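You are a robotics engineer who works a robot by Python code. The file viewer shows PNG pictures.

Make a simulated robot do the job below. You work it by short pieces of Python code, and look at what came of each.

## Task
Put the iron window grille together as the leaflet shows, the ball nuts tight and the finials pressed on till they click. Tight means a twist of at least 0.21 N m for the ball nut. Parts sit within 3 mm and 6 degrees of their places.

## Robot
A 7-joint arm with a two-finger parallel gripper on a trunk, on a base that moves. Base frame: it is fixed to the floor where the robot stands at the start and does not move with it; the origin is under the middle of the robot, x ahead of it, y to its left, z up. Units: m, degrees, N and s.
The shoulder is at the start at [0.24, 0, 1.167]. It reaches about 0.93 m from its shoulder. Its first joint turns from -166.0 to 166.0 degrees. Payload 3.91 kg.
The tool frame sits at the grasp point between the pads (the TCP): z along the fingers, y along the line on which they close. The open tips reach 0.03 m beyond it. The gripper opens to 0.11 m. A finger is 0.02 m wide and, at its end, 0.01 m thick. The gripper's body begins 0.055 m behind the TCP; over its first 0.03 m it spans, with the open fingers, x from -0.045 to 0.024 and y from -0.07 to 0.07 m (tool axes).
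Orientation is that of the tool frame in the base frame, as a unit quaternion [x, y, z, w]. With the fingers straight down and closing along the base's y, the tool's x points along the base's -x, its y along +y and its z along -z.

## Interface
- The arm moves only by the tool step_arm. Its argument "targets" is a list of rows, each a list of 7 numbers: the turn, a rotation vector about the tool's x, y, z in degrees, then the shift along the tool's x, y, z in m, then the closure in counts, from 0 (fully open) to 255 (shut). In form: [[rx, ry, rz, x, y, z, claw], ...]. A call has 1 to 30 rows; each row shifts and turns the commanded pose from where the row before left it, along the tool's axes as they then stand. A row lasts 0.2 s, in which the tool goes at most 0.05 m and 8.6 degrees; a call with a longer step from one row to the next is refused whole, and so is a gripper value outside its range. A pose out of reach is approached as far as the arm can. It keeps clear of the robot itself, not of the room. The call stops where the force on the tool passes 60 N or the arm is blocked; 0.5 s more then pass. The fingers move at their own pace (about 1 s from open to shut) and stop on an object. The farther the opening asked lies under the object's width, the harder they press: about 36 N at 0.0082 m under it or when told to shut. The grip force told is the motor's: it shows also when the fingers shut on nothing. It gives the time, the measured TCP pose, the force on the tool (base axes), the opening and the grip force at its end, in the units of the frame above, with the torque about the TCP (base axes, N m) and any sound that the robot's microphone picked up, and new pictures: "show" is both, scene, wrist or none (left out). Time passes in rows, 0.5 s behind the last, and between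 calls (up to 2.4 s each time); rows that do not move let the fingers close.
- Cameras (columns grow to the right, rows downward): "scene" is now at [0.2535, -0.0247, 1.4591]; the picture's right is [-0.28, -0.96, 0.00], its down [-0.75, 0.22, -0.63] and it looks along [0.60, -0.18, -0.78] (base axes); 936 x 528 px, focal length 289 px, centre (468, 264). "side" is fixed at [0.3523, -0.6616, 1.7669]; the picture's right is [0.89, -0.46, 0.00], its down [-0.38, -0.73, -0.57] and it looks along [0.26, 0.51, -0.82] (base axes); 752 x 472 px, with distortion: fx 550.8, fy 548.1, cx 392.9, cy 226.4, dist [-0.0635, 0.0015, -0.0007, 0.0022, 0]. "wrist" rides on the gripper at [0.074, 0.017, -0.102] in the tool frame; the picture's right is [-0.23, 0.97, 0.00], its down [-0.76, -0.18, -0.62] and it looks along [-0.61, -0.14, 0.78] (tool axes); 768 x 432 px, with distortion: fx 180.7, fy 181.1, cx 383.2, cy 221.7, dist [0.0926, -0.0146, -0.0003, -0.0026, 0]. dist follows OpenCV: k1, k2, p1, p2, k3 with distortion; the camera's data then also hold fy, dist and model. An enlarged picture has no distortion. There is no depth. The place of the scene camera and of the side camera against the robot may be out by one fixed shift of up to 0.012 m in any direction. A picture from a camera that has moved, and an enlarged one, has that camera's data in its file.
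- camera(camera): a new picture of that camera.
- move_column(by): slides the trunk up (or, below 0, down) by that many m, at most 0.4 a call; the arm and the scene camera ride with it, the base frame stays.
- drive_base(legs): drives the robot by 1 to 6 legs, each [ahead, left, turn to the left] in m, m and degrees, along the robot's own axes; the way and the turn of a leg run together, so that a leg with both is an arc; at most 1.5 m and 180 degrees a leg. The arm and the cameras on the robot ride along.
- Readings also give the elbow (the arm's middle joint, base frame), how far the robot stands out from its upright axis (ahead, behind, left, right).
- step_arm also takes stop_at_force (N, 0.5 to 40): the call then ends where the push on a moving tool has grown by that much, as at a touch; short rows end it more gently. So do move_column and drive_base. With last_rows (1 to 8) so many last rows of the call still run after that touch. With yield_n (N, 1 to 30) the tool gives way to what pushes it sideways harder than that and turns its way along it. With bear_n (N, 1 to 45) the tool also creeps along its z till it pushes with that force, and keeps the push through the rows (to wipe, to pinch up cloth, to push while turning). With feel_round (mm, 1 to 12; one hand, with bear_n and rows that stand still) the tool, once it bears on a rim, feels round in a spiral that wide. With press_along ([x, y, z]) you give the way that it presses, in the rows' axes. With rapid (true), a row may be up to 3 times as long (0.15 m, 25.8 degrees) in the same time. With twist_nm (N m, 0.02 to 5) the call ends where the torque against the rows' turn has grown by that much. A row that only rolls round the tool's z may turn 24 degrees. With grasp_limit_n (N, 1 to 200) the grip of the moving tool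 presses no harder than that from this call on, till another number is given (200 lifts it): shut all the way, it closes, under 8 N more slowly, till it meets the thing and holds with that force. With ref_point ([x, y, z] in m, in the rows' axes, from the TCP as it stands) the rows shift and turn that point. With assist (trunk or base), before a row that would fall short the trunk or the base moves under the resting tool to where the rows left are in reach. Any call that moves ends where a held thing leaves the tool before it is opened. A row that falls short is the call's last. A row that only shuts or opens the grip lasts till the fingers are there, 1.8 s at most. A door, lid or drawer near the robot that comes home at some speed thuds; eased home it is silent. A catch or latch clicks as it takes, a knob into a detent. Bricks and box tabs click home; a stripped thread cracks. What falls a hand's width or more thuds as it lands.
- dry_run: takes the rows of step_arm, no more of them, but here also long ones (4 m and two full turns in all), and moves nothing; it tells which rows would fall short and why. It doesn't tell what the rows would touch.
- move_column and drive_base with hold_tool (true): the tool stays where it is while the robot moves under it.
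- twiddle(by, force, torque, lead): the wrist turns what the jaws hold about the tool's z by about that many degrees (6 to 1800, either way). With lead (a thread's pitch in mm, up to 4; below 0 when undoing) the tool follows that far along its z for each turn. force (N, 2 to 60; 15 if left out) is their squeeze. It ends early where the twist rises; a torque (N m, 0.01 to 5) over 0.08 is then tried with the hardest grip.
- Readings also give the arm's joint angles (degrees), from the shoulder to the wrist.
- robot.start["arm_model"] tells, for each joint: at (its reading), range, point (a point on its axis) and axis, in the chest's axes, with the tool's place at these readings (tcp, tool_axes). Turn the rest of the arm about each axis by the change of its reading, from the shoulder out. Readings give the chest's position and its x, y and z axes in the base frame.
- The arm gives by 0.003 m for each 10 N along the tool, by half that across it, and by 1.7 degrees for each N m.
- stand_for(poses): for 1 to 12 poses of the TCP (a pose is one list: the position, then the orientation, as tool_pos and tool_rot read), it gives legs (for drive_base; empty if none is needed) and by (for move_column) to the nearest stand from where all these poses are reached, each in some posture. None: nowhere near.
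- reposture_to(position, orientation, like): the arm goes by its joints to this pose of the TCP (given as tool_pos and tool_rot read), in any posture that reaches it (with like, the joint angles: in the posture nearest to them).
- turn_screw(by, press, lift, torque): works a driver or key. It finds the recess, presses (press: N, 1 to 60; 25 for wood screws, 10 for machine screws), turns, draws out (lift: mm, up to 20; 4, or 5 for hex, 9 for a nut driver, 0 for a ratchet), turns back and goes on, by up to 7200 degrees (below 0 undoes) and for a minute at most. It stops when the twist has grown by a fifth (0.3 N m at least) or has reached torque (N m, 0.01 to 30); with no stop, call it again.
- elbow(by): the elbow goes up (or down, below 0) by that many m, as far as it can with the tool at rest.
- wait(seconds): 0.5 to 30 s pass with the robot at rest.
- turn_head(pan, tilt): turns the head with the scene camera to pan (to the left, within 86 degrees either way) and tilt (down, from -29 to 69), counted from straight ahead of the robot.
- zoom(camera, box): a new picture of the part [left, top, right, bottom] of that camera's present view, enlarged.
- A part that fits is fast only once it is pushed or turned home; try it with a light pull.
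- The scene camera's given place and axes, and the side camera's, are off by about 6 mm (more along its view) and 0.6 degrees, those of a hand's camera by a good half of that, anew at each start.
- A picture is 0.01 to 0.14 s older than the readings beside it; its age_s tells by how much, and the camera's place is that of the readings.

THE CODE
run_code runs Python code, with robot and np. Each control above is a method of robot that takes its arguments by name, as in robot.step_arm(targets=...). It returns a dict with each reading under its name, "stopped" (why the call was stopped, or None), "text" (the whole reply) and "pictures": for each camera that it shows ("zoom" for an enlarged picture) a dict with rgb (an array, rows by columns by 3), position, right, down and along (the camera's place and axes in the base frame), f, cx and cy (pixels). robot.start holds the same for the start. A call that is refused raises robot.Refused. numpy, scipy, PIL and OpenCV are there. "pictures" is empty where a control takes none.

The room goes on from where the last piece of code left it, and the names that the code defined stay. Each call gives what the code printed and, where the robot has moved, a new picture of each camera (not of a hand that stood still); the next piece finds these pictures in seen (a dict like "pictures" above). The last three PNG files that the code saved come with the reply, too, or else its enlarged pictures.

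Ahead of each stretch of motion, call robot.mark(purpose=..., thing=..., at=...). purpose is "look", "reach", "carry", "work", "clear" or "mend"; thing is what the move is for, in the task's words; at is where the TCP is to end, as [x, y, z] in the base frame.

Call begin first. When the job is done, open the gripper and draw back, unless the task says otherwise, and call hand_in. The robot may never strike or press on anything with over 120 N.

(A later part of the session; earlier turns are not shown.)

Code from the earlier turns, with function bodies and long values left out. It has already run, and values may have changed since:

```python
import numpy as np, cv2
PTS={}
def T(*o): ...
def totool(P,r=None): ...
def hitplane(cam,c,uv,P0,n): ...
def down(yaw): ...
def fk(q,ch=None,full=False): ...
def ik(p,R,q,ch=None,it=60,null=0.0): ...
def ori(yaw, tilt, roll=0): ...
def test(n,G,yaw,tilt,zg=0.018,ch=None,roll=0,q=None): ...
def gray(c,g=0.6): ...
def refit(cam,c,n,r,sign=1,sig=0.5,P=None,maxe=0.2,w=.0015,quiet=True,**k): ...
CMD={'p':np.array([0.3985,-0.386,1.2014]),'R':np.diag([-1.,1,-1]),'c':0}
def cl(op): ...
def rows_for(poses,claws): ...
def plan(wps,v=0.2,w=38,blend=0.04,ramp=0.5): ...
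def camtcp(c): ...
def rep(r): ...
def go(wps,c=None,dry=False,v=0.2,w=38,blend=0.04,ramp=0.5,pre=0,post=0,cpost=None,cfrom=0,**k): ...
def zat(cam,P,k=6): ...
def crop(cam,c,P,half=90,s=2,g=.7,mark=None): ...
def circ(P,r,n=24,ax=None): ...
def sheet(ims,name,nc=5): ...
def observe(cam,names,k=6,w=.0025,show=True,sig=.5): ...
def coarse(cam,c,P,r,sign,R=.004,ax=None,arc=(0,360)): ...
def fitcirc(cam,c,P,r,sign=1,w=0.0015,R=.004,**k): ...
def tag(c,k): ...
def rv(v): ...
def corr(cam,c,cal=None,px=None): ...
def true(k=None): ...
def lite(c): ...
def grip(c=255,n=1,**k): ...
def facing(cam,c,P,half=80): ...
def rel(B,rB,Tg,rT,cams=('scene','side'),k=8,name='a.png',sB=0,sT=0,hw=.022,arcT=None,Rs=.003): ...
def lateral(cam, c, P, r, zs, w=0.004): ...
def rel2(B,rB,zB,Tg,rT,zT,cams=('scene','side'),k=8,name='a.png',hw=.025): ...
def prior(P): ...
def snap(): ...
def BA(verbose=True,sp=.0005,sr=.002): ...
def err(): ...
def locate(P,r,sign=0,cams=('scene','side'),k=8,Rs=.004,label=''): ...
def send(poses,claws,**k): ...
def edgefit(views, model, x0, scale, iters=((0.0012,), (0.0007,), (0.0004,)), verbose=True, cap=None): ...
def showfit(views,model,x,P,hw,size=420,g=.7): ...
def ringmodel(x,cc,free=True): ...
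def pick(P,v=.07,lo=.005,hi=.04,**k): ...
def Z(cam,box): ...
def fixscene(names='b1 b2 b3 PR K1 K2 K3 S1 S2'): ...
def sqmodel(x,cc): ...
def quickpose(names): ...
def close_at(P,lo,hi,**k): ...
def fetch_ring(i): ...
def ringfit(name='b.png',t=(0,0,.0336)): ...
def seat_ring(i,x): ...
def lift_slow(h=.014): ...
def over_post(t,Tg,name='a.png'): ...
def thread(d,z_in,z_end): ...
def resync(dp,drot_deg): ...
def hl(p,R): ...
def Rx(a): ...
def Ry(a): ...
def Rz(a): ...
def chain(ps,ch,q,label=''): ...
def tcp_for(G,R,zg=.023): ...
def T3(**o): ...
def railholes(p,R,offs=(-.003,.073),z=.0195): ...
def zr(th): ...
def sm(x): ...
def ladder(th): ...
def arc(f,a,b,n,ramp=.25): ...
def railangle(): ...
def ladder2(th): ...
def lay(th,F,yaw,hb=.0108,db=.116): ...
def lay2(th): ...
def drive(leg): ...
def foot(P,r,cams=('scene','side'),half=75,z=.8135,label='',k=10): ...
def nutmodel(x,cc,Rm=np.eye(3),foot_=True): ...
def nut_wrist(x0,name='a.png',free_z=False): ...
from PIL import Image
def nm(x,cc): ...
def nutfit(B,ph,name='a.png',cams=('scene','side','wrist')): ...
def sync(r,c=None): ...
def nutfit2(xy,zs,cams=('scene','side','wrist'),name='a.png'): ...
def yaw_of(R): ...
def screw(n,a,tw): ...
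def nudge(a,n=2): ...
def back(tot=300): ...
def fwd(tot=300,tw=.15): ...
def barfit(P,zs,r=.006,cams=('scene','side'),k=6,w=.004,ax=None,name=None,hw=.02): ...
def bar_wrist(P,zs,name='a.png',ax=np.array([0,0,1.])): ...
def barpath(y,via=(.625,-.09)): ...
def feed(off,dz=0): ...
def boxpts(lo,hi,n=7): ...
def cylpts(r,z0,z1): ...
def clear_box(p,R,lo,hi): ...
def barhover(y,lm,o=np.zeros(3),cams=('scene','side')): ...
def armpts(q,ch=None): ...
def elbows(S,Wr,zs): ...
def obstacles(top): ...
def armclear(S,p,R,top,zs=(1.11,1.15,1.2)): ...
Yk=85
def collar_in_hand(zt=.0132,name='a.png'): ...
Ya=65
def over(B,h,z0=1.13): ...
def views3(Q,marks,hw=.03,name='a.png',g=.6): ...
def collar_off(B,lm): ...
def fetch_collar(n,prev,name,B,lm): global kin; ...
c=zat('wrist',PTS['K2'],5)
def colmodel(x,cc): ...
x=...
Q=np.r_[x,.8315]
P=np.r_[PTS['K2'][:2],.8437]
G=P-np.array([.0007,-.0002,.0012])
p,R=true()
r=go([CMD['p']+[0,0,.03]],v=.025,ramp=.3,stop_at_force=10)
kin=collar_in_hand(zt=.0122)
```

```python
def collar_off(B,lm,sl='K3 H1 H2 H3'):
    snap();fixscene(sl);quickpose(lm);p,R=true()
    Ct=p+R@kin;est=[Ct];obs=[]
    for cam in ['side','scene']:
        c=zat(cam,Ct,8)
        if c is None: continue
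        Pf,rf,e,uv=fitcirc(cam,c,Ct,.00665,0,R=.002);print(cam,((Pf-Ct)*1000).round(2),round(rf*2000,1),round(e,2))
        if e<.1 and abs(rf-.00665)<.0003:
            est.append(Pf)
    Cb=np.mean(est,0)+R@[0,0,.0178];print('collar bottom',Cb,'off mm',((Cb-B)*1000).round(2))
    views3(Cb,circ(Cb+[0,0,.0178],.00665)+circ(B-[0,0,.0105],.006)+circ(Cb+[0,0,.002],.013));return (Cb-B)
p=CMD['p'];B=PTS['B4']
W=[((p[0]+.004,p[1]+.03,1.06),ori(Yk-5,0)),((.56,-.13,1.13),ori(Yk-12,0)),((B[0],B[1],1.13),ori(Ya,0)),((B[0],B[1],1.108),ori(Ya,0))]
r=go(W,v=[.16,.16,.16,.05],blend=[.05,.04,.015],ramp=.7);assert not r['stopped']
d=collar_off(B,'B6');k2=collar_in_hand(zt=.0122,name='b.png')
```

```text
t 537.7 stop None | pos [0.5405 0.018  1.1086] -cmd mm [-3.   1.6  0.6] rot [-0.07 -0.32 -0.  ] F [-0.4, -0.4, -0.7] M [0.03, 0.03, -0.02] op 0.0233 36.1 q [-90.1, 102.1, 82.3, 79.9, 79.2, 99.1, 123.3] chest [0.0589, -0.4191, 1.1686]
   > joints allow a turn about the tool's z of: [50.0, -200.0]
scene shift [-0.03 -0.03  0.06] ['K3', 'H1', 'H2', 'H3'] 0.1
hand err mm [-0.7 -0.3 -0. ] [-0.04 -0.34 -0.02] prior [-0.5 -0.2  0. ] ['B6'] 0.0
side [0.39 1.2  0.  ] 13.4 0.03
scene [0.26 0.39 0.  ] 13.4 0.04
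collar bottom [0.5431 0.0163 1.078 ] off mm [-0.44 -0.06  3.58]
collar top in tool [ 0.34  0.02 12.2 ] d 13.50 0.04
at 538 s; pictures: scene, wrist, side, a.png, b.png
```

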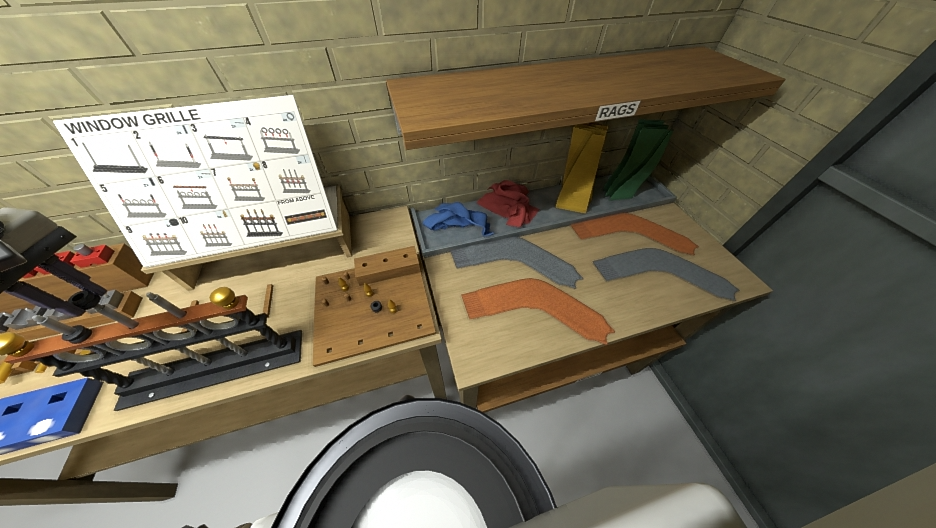

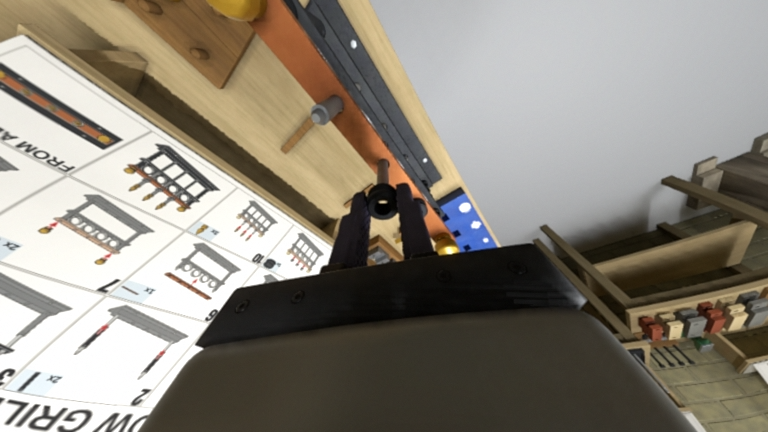

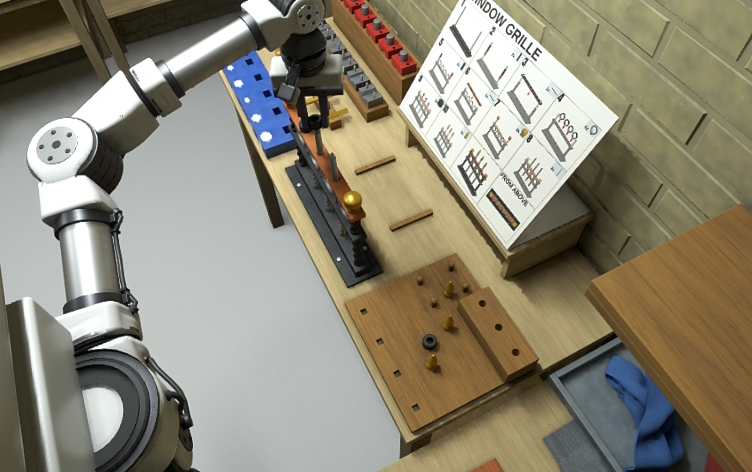

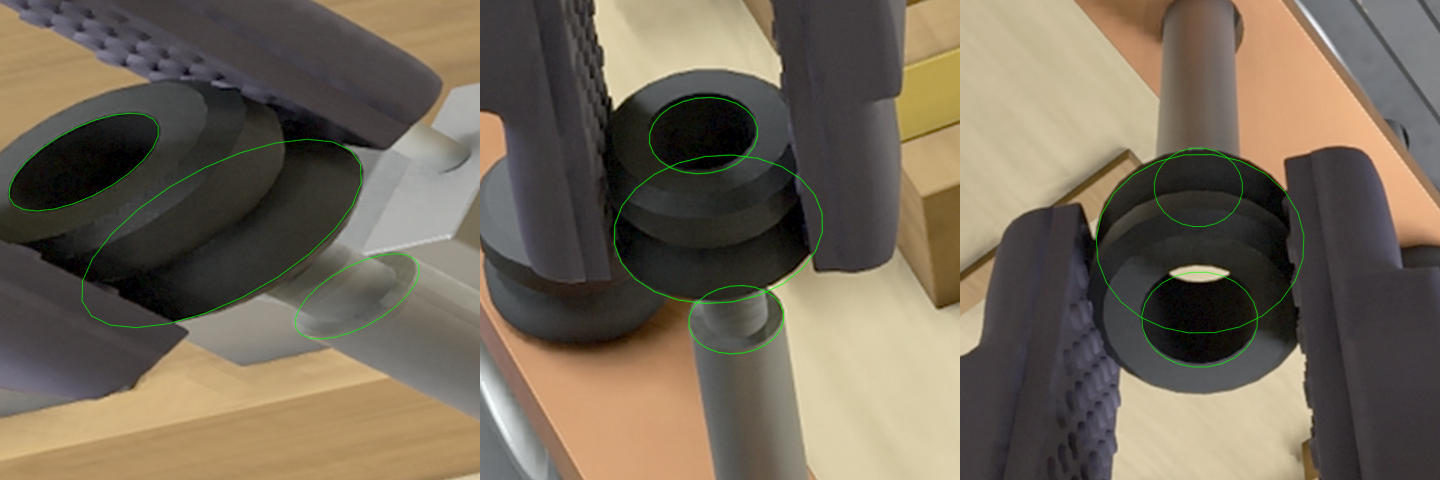

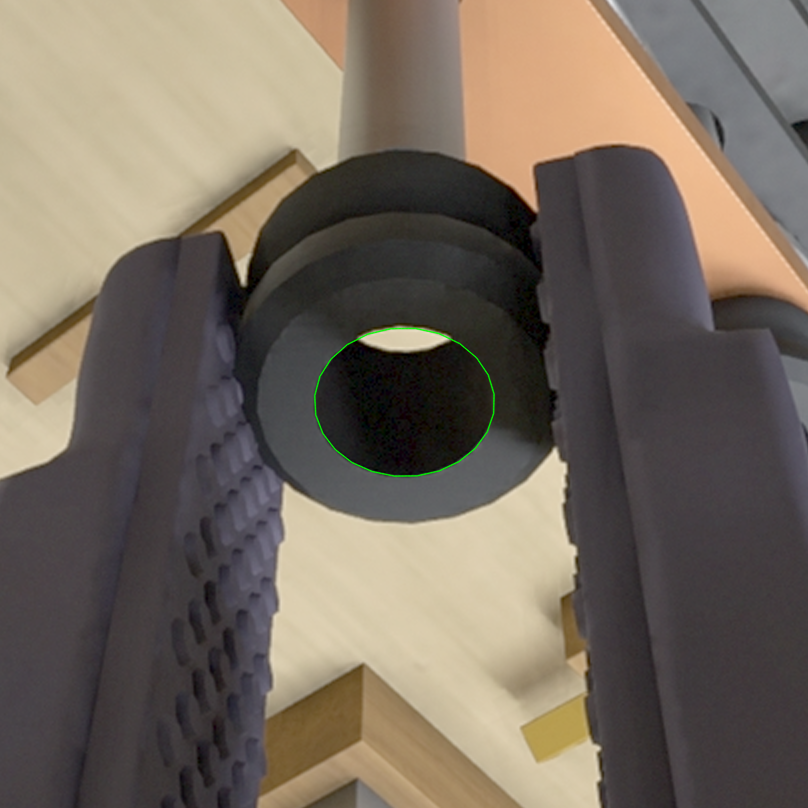

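```python
X=CMD['p'][:2]+[.0004,.0003];z0=CMD['p'][2]
r=go([(*X,z0-.004),(*X,z0-.0735)],v=.025,ramp=.2,blend=.001,stop_at_force=4)
d=collar_off(B,'B6')
```

```text
t 541.1 stop None | pos [0.5429 0.0165 1.0385] -cmd mm [-1.  -0.2  4. ] rot [ 0.05 -0.51  0.09] F [1.1, 0.9, 2.9] M [0.0, 0.02, 0.0] op 0.0233 35.8 q [-91.1, 96.9, 86.6, 83.5, 83.5, 93.7, 122.0] chest [0.0589, -0.4191, 1.1687]
   > joints allow a turn about the tool's z of: [50.0, -290.0]
scene shift [0.04 0.09 0.03] ['K3', 'H1', 'H2', 'H3'] 0.1
hand err mm [-0.3 -0.3  2.9] [ 0.07 -0.52  0.05] prior [ 0.8 -1.   3.6] ['B6'] 0.1
side [0.69 1.81 0.  ] 12.7 0.11
scene [1.29 1.85 0.  ] 12.6 0.15
collar bottom [0.5438 0.0162 1.0074] off mm [  0.3   -0.25 -66.99]
at 541 s; pictures: scene, wrist, side, a.png
```

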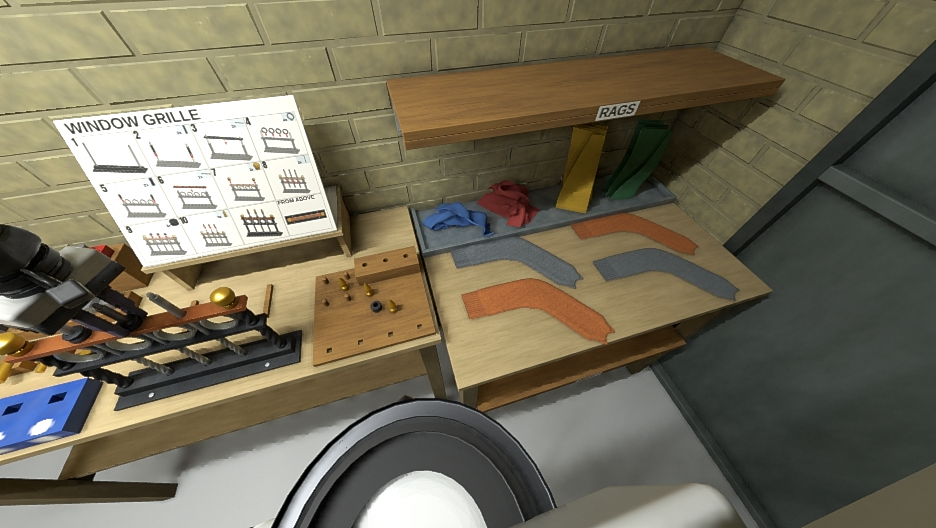

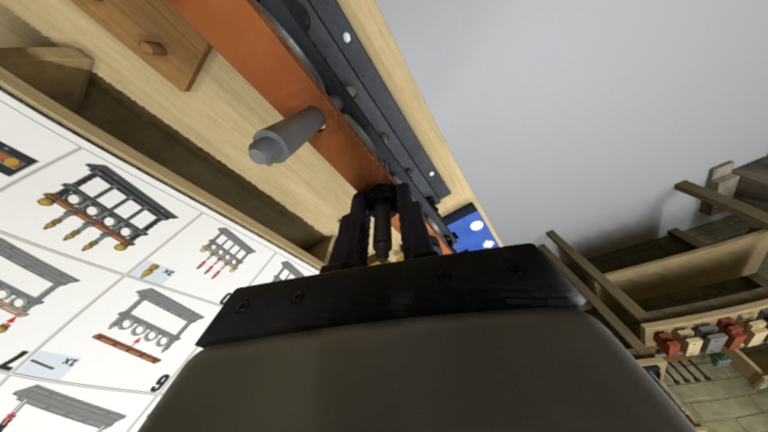

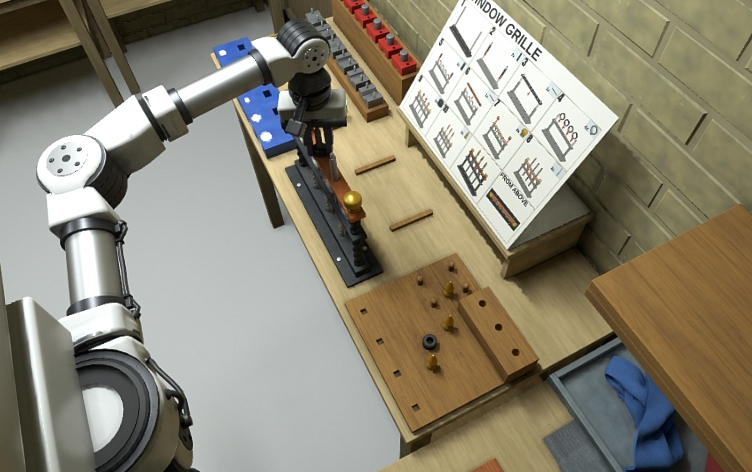

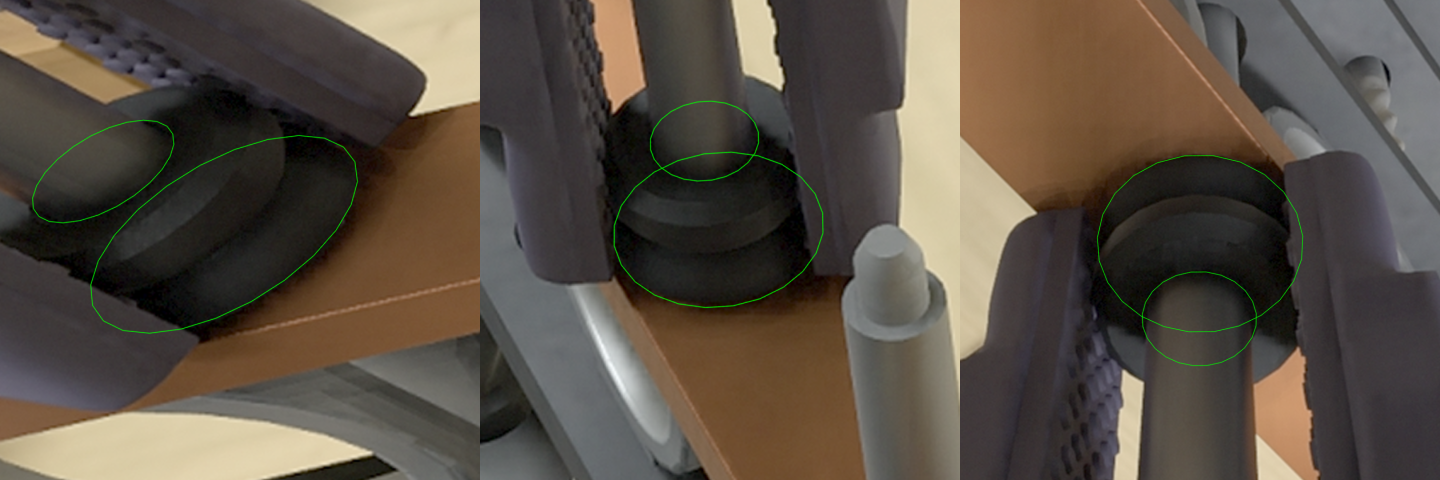

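```python
robot.mark(purpose='clear',thing='second collar',at=[.5436,.0168,1.135])
r=send([(CMD['p']+[0,0,.0025],CMD['R'])]*2,[cl(.040)]*2)
Yk=65;P=np.r_[PTS['K3'][:2],.8437];robot.mark(purpose='reach',thing='third collar',at=P.tolist());p=CMD['p']
W=[((p[0],p[1],1.145),CMD['R']),((.56,-.14,1.135),ori(Yk,0)),((P[0],P[1]+.01,1.0),ori(Yk,0)),((P[0],P[1],.866),ori(Yk,0))]
r=go(W,v=[.14,.24,.22,.14],blend=[.03,.05,.05],ramp=.6);assert not r['stopped'];print('elbow',r['elbow'])
snap();quickpose('K3 H1 H2 H3');p,R=true();print(p,err())
G=P-err()*[.9,.8,.8]
r=go([(G[0],G[1],CMD['p'][2]-.008),G],v=.025,ramp=.2,blend=.004,stop_at_force=6);assert not r['stopped']
snap();quickpose('K3 H1 H2 H3');p,R=true();print(p,err())
kin=collar_in_hand(zt=p[2]-.8315)
```

```text
t 542.1 stop None | pos [0.5423 0.0169 1.0388] -cmd mm [-1.6  0.2  1.8] rot [ 0.05 -0.51  0.09] F [0.2, -0.1, 0.4] M [-0.02, -0.01, 0.01] op 0.0405 0.0 q [-91.1, 97.0, 86.5, 83.5, 83.5, 93.7, 122.0] chest [0.0589, -0.4191, 1.1686]
   > joints allow a turn about the tool's z of: [50.0, -290.0]
t 546.5 stop None | pos [ 0.584  -0.3368  0.8671] -cmd mm [-2.6  1.   1.1] rot [-0.17 -0.38 -0.  ] F [-0.2, -0.3, 0.3] M [0.0, 0.01, 0.04] op 0.0405 0.0 q [-68.2, 90.6, 105.2, 115.9, 96.4, 75.7, 66.3] chest [0.0589, -0.4191, 1.1686]
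   > joints allow a turn about the tool's z of: [100.0, -250.0]
elbow [0.3262, -0.0988, 1.1628]
hand err mm [-1.3 -0.1  0.6] [-0.14 -0.37  0.05] prior [-0.9 -0.5  1. ] ['K3', 'H1', 'H2', 'H3'] 0.8
[ 0.5853 -0.3379  0.8666] [-0.0013 -0.0001  0.0006]
t 548.0 stop None | pos [ 0.5852 -0.3369  0.8449] -cmd mm [-2.6  0.9  1.7] rot [-0.13 -0.22 -0.07] F [0.3, -0.2, 0.0] M [-0.03, -0.02, -0.03] op 0.0405 0.1 q [-67.5, 89.0, 107.5, 114.5, 98.5, 74.2, 66.5] chest [0.0589, -0.4191, 1.1686]
   > joints allow a turn about the tool's z of: [100.0, -250.0]
hand err mm [-0.9  0.6  1.4] [-0.14 -0.32  0.03] prior [-0.5  0.4  0.8] ['K3', 'H2', 'H3'] 0.5
[ 0.5869 -0.3372  0.8446] [-0.0009  0.0006  0.0014]
collar top in tool [ 0.6  -0.02 13.1 ] d 13.34 0.02
at 548 s; pictures: scene, wrist, side, a.png
```

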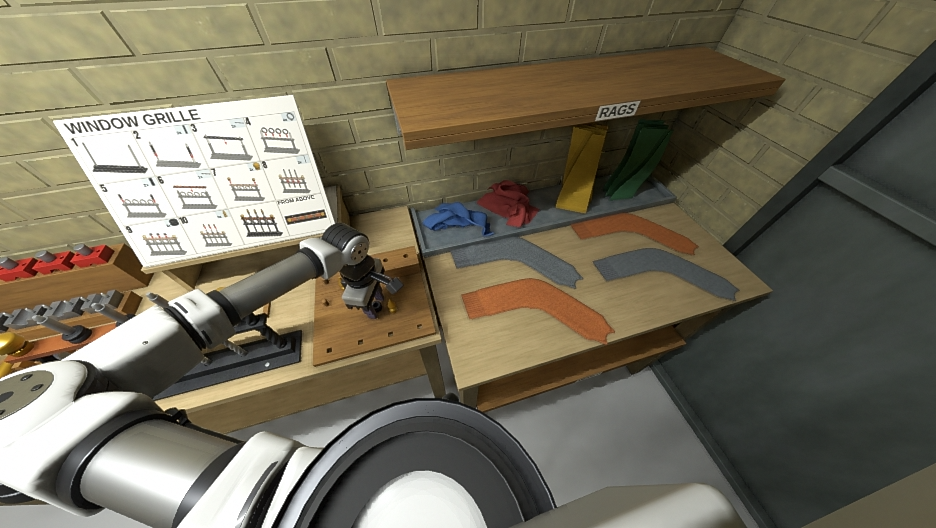

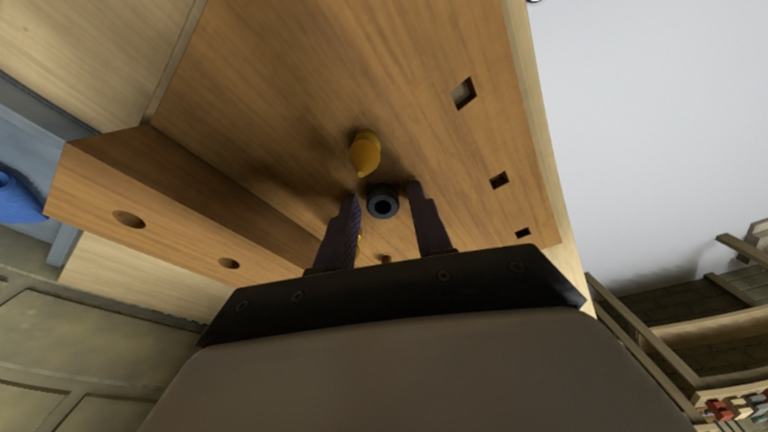

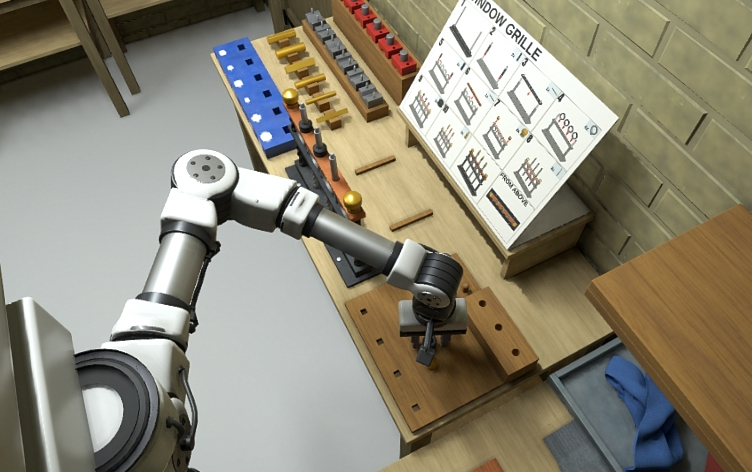

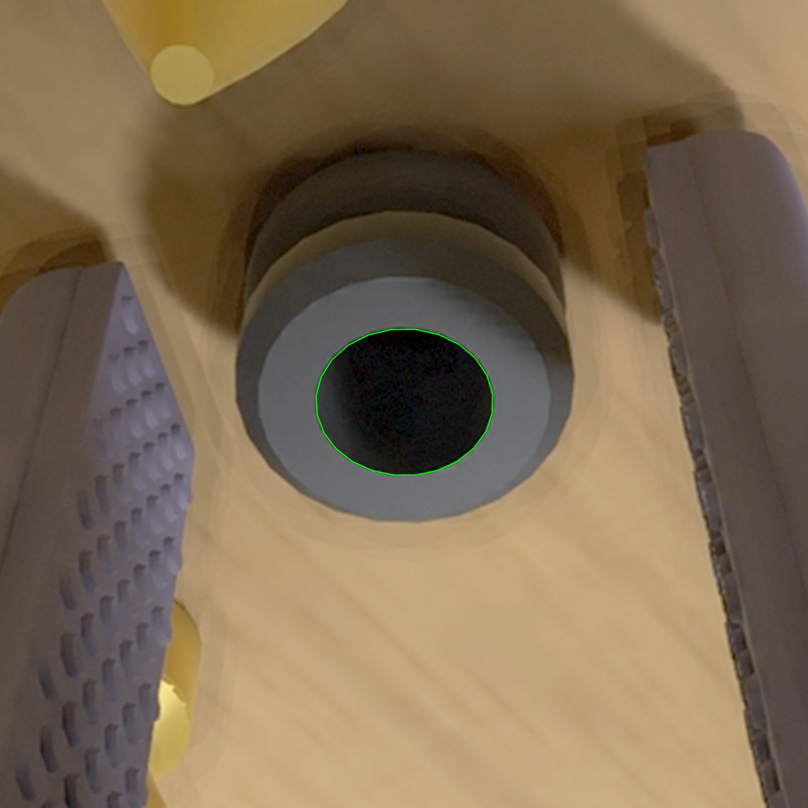

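```python
G=CMD['p']+[-.0002,-.0004,-.0011]
r=send([(G,CMD['R'])]*3,[CMD['c'],255,255]);assert .021<r['opening']<.029
snap();quickpose('H1 H2 H3');zt=true()[0][2]-.8315;print(zt)
robot.mark(purpose='carry',thing='third collar',at=[.5428,-.0532,1.0373])
r=go([CMD['p']+[0,0,.03]],v=.025,ramp=.3,stop_at_force=10)
snap();kin=collar_in_hand(zt=zt)
```

```text
t 549.1 stop None | pos [ 0.5857 -0.3367  0.8428] -cmd mm [-1.9  1.5  0.7] rot [-0.13 -0.22 -0.07] F [-0.2, -0.4, 0.8] M [0.07, 0.0, 0.03] op 0.0247 36.5 q [-67.4, 88.9, 107.6, 114.6, 98.7, 74.1, 66.3] chest [0.0589, -0.4191, 1.1686]
   > mean force: [0.15, -0.01, 0.26]
   > joints allow a turn about the tool's z of: [100.0, -250.0]
hand err mm [-0.8  0.2  1.4] [-0.15 -0.3  -0.05] prior [-0.7 -0.2  1. ] ['H2', 'H3'] 0.2
0.012092436693506459
t 551.1 stop None | pos [ 0.5872 -0.3365  0.8737] -cmd mm [-0.4  1.7  1.6] rot [-0.26 -0.44 -0.07] F [-0.1, -0.4, -0.2] M [0.01, 0.03, -0.03] op 0.0247 36.0 q [-68.1, 90.3, 104.3, 115.6, 96.1, 76.7, 66.7] chest [0.0593, -0.419, 1.1698]
   > joints allow a turn about the tool's z of: [100.0, -240.0]
collar top in tool [-0.46 -0.02 12.09] d 13.44 0.04
at 551 s; pictures: scene, wrist, side, a.png
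```

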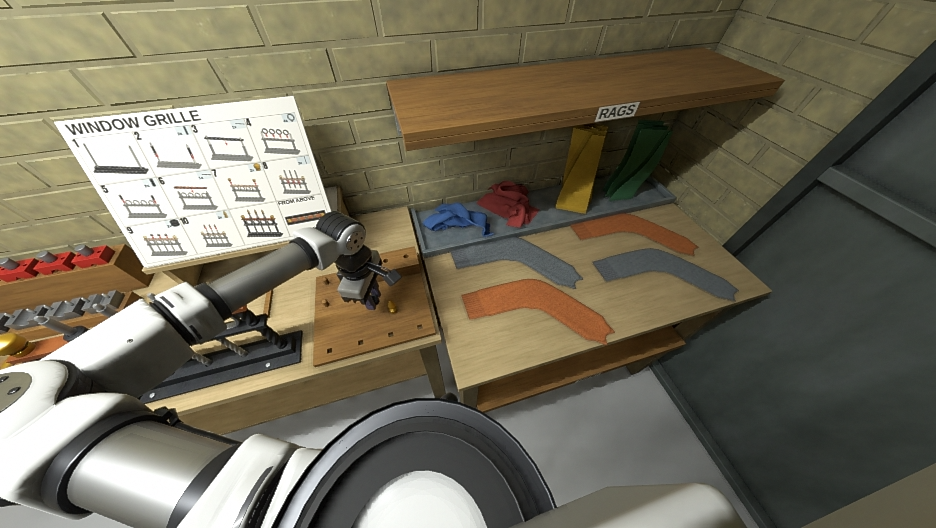

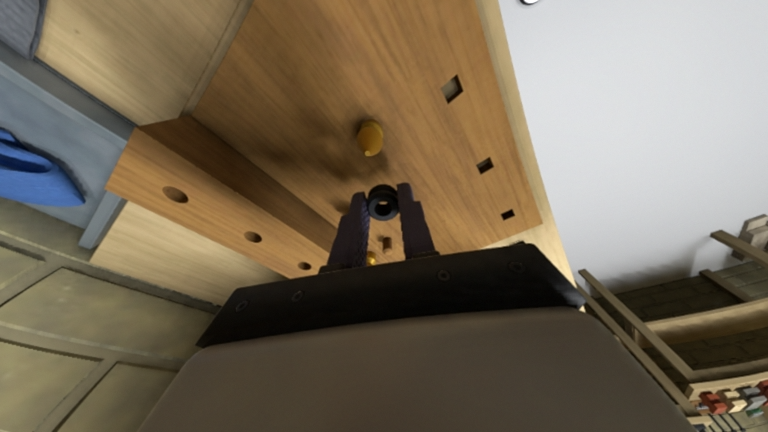

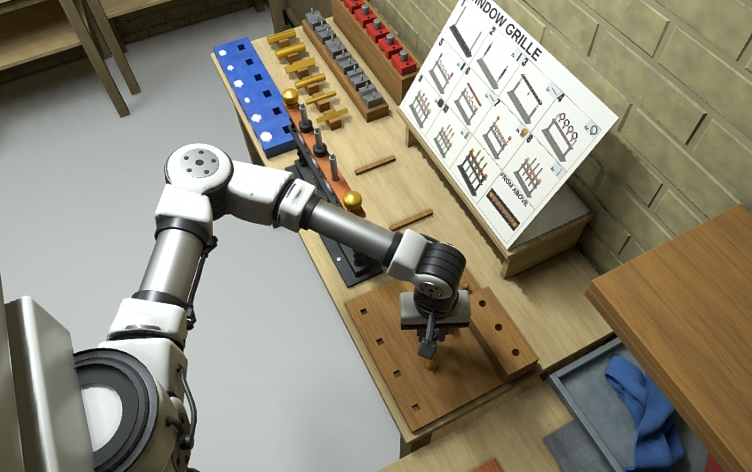

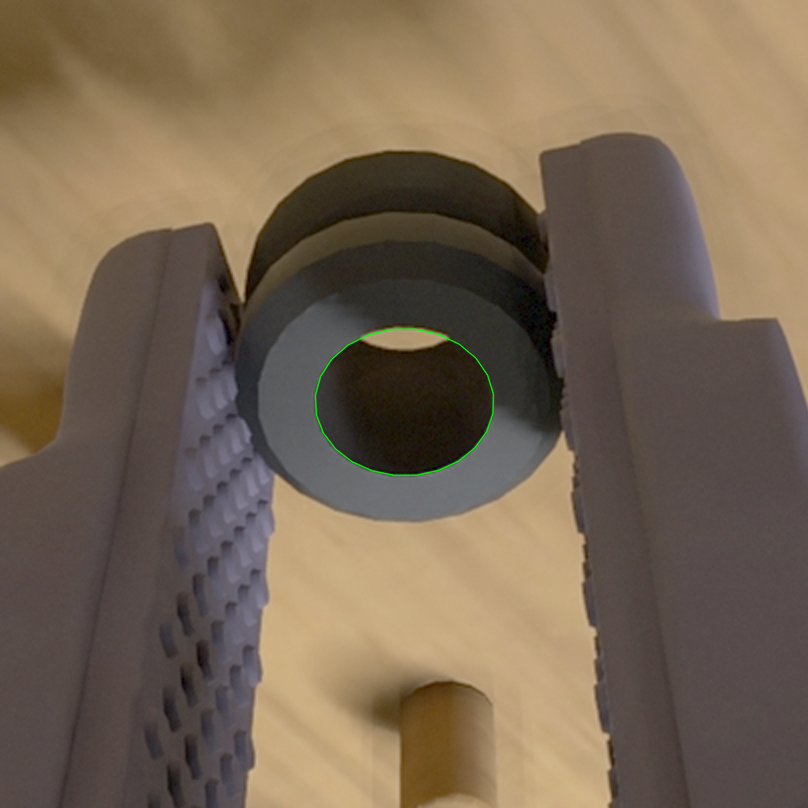

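```python
resync([0,0,0],[-.05,-.3,0])
p=CMD['p'];B=PTS['B6']
W=[((p[0],p[1]+.005,.92),ori(Ya,0)),((.565,-.19,1.125),ori(Ya,0)),((B[0],B[1],1.13),ori(Ya,0)),((B[0],B[1],1.108),ori(Ya,0))]
r=go(W,v=[.1,.16,.16,.05],blend=[.025,.05,.015],ramp=.7);assert not r['stopped']
d=collar_off(B,'H1 H2 H3','H1 H2 H3');k2=collar_in_hand(zt=zt,name='b.png')
```

```text
t 555.5 stop None | pos [ 0.5423 -0.0517  1.1088] -cmd mm [-0.5  1.5  0.8] rot [-0.06  0.1   0.09] F [-0.3, -0.1, 0.2] M [0.01, 0.01, 0.0] op 0.0247 36.4 q [-91.5, 103.0, 81.3, 92.1, 76.5, 98.1, 112.3] chest [0.0592, -0.419, 1.1698]
   > joints allow a turn about the tool's z of: [60.0, -120.0]
scene shift [-0.    0.04  0.04] ['H1', 'H2', 'H3'] 0.1
hand err mm [0.9 0.6 1. ] [-0.01  0.08  0.04] prior [1.1 0.5 1.1] ['H1'] 0.1
side [0.27 0.49 0.  ] 13.4 0.04
scene [-0.14 -0.12  0.  ] 13.3 0.05
collar bottom [ 0.544  -0.0521  1.0791] off mm [1.15 1.13 4.68]
collar top in tool [-0.49  0.01 12.09] d 13.46 0.03
at 556 s; pictures: scene, wrist, side, a.png, b.png
```

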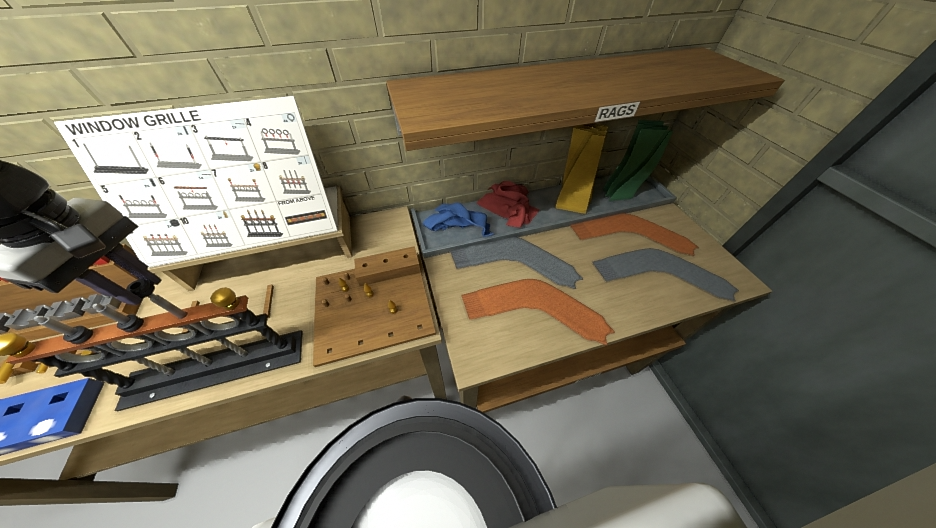

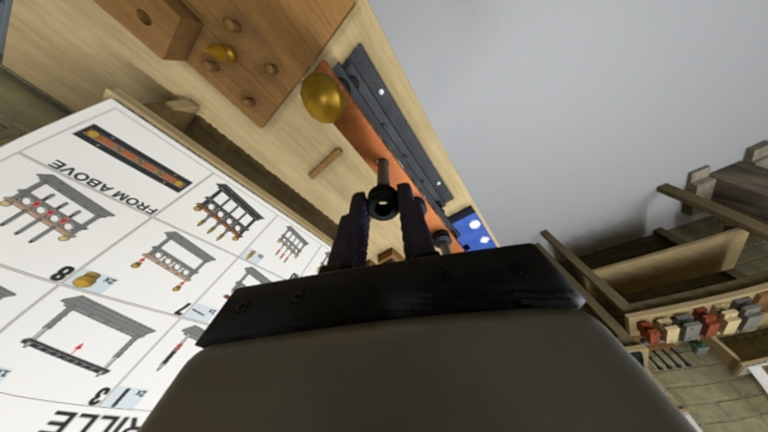

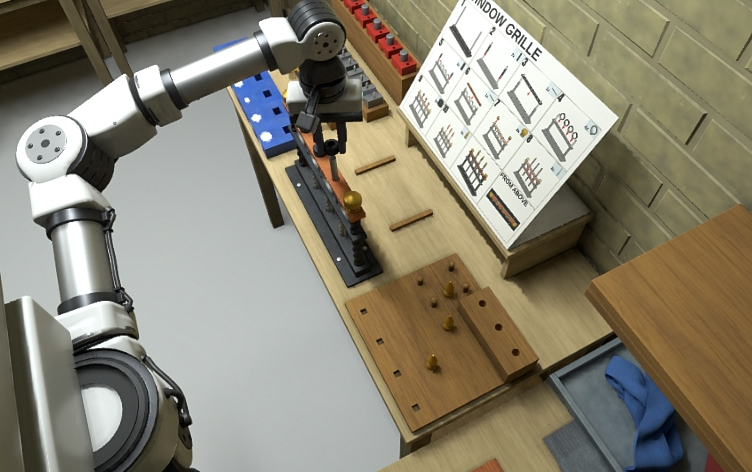

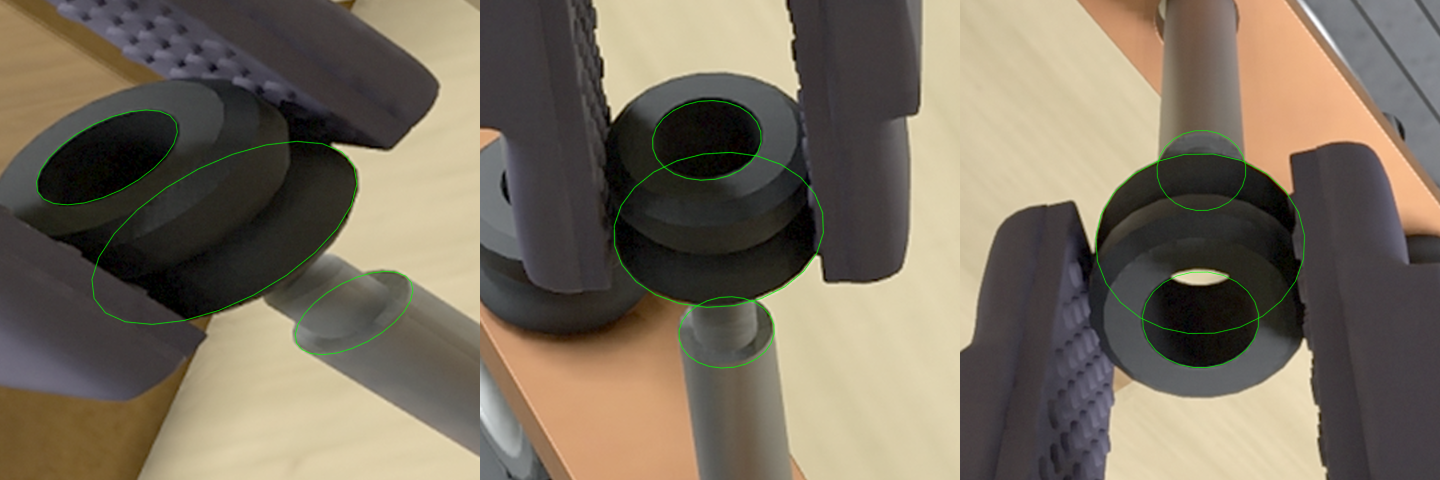

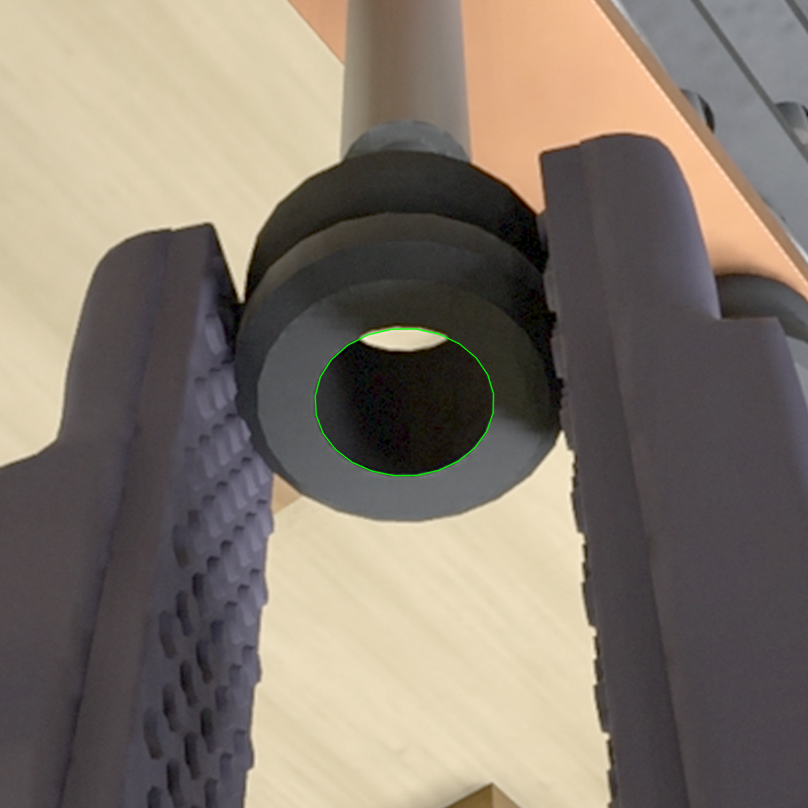

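```python
X=CMD['p'][:2]+[-.0009,-.0009];z0=CMD['p'][2]
r=go([(*X,z0-.004),(*X,z0-.0735)],v=.025,ramp=.2,blend=.001,stop_at_force=4)
d=collar_off(B,'H1 H2 H3','H1 H2 H3')
PROF=[(0,.009),(.011,.009),(.018,.005),(.027,.009),(.0498,.0015)]
ims=[]
for n in ['F1','F2','F3']:
    for cam in ['scene','side']:
        Q=PTS[n]+[0,0,-.025];c=zat(cam,Q,10);half=int(c['f']*.032/((Q-c['position'])@c['along']))
        mk=sum([circ(np.r_[Q[:2],.8137+z],r_) for z,r_ in PROF],[])
        ims.append(cv2.resize(crop(cam,c,Q,half,5,g=.55,mark=mk if n!='F3' else None),(520,520),interpolation=cv2.INTER_AREA))
sheet(ims[2:],'b.png',2)
```

```text
t 559.1 stop None | pos [ 0.5406 -0.0524  1.0394] -cmd mm [-1.3  1.7  4.9] rot [-0.06  0.1   0.09] F [-0.4, 0.3, 2.9] M [0.01, -0.03, 0.02] op 0.0242 36.0 q [-92.5, 97.9, 86.5, 96.0, 81.8, 92.7, 110.9] chest [0.0591, -0.4191, 1.1699]
   > joints allow a turn about the tool's z of: [60.0, -240.0]
scene shift [0.02 0.05 0.03] ['H1', 'H2', 'H3'] 0.1
hand err mm [0.4 0.4 3.6] [0.04 0.12 0.03] prior [0.6 0.  4. ] ['H1'] 0.2
side [0.95 2.14 0.  ] 12.9 0.15
scene [-0.17 -0.16  0.  ] 13.3 0.16
collar bottom [ 0.5424 -0.0533  1.0082] off mm [ -0.38  -0.11 -66.23]
at 559 s; pictures: scene, wrist, side, a.png, b.png
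```

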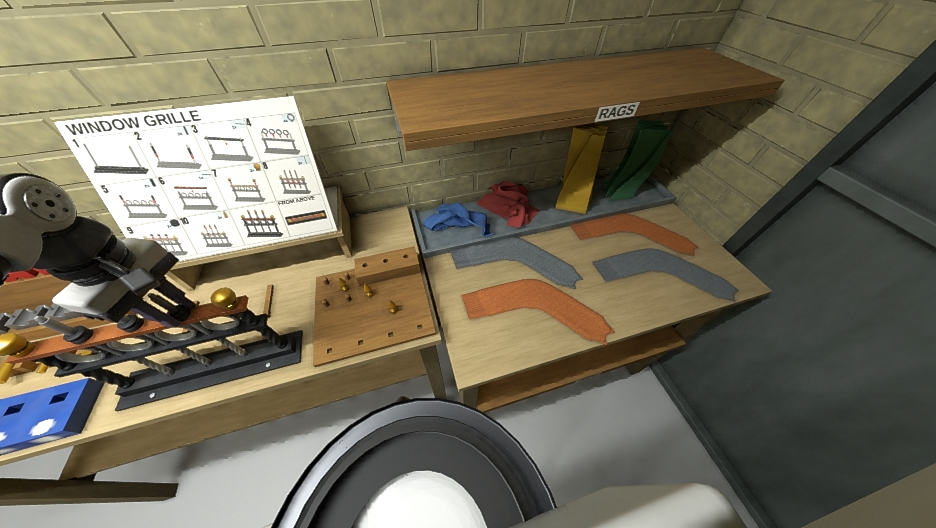

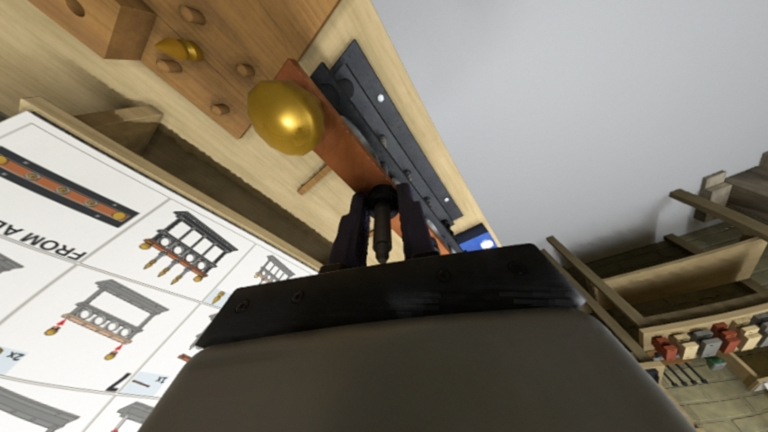

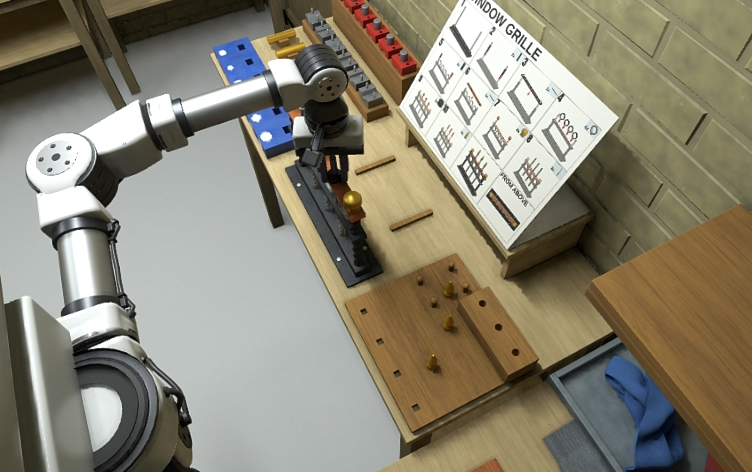

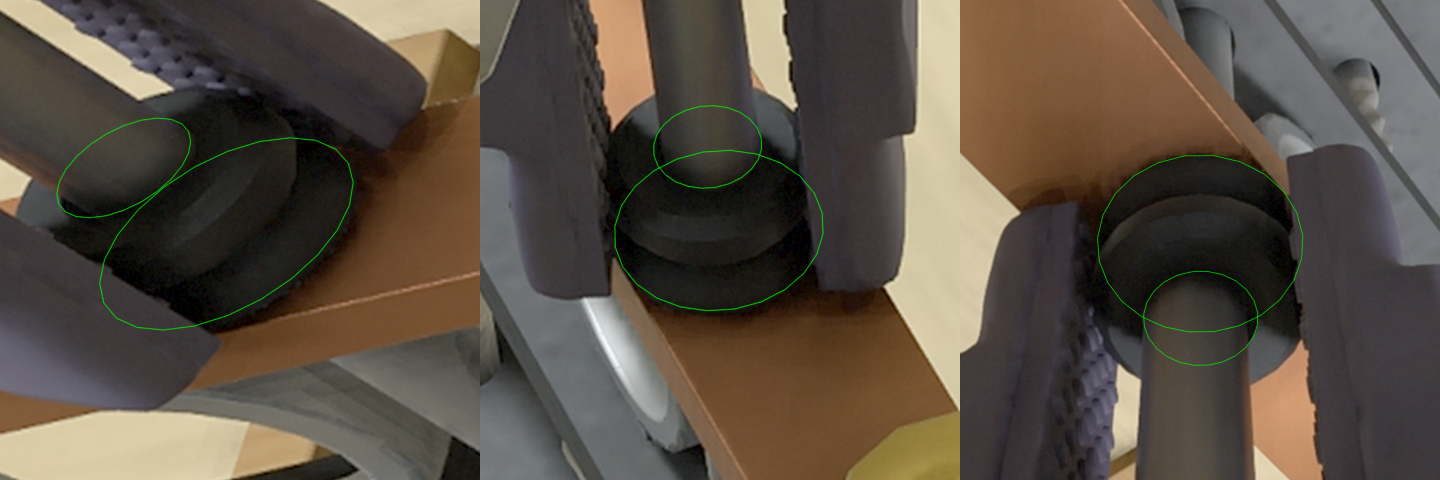

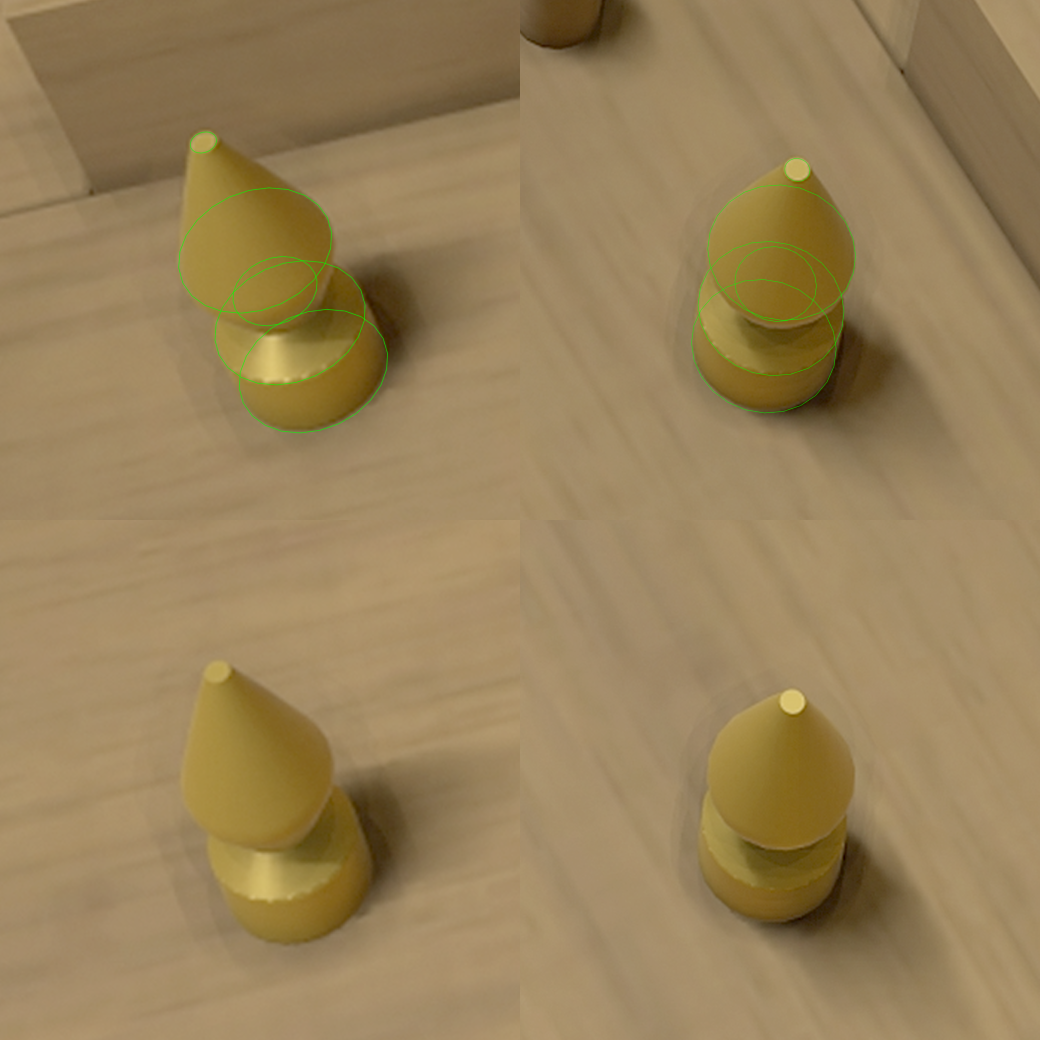

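```python
robot.mark(purpose='clear',thing='third collar',at=[.5428,-.0532,1.135])
r=send([(CMD['p']+[0,0,.003],CMD['R'])]*2,[cl(.038)]*2)
Yf=150;P=np.r_[PTS['F1'][:2],.8447];robot.mark(purpose='reach',thing='first finial',at=P.tolist());p=CMD['p']
W=[((p[0],p[1],1.145),CMD['R']),((.63,-.19,1.11),ori(108,0)),((P[0],P[1],.97),ori(Yf,0)),((P[0],P[1],.886),ori(Yf,0))]
go(W,v=[.14,.2,.2,.12],w=42,blend=[.03,.05,.04],ramp=.6,dry=True)
r=go(W,c=cl(.028),cfrom=1.5,v=[.14,.2,.2,.12],w=42,blend=[.03,.05,.04],ramp=.6);assert not r['stopped'];print('elbow',r['elbow'])
snap();quickpose('H1 H2 H3');p,R=true();print(p,err())
def tip_wrist(Q,name='a.png',R_=.002):
    p,R=true();c=zat('wrist',Q,5)
    Pf,rf,e,uv=fitcirc('wrist',c,Q,.0015,0,R=R_,w=.0006);k=R.T@(Pf-p);print('tip',Pf,'in tool',(k*1000).round(2),'d %.2f'%(rf*2000),round(e,2))
    c=zat('wrist',Q-[0,0,.02],3.5)
    Image.fromarray(crop('wrist',c,Q-[0,0,.02],int(c['f']*.045/((Q-c['position'])@c['along'])),1,g=.55,mark=circ(Pf,rf)+circ(Pf-[0,0,.0498],.009))).save(name);return k
k=tip_wrist(PTS['F1'])
S=np.array(r['chest position'])+[.1,0,0];print('arm room mm',armclear(S,P,ori(Yf,0),1.076,zs=(r['elbow'][2]-.03,))*1000)
```

```text
t 560.1 stop None | pos [ 0.5402 -0.0533  1.0394] -cmd mm [-1.7  0.8  1.9] rot [0.   0.   0.09] F [-0.8, 0.1, -0.6] M [-0.04, -0.03, 0.0] op 0.0382 0.1 q [-92.6, 98.0, 86.3, 96.0, 81.6, 92.8, 110.9] chest [0.0592, -0.419, 1.1698]
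   > joints allow a turn about the tool's z of: [60.0, -230.0]
21 every row is in reach
t 564.6 stop None | pos [ 0.6686 -0.2644  0.887 ] -cmd mm [-1.   0.1  1. ] rot [-0.08  0.14 -0.02] F [0.4, -0.3, 0.1] M [-0.03, 0.01, -0.02] op 0.0283 0.1 q [-62.6, 96.0, 107.1, 95.1, 85.2, 72.5, -1.1] chest [0.0592, -0.419, 1.1698]
   > joints allow a turn about the tool's z of: [170.0, -170.0]
elbow [0.356, -0.1154, 1.1977]
hand err mm [ 0.4 -0.6  0.2] [-0.09  0.1   0.01] prior [ 0.6 -1.1  0.2] ['H1'] 0.1
[ 0.6701 -0.265   0.8862] [ 0.0004 -0.0006  0.0002]
tip [ 0.6696 -0.2643  0.8634] in tool [-0.76 -0.42 22.75] d 3.06 0.02
arm room mm 47.77318362882672
at 565 s; pictures: scene, wrist, side, a.png
```

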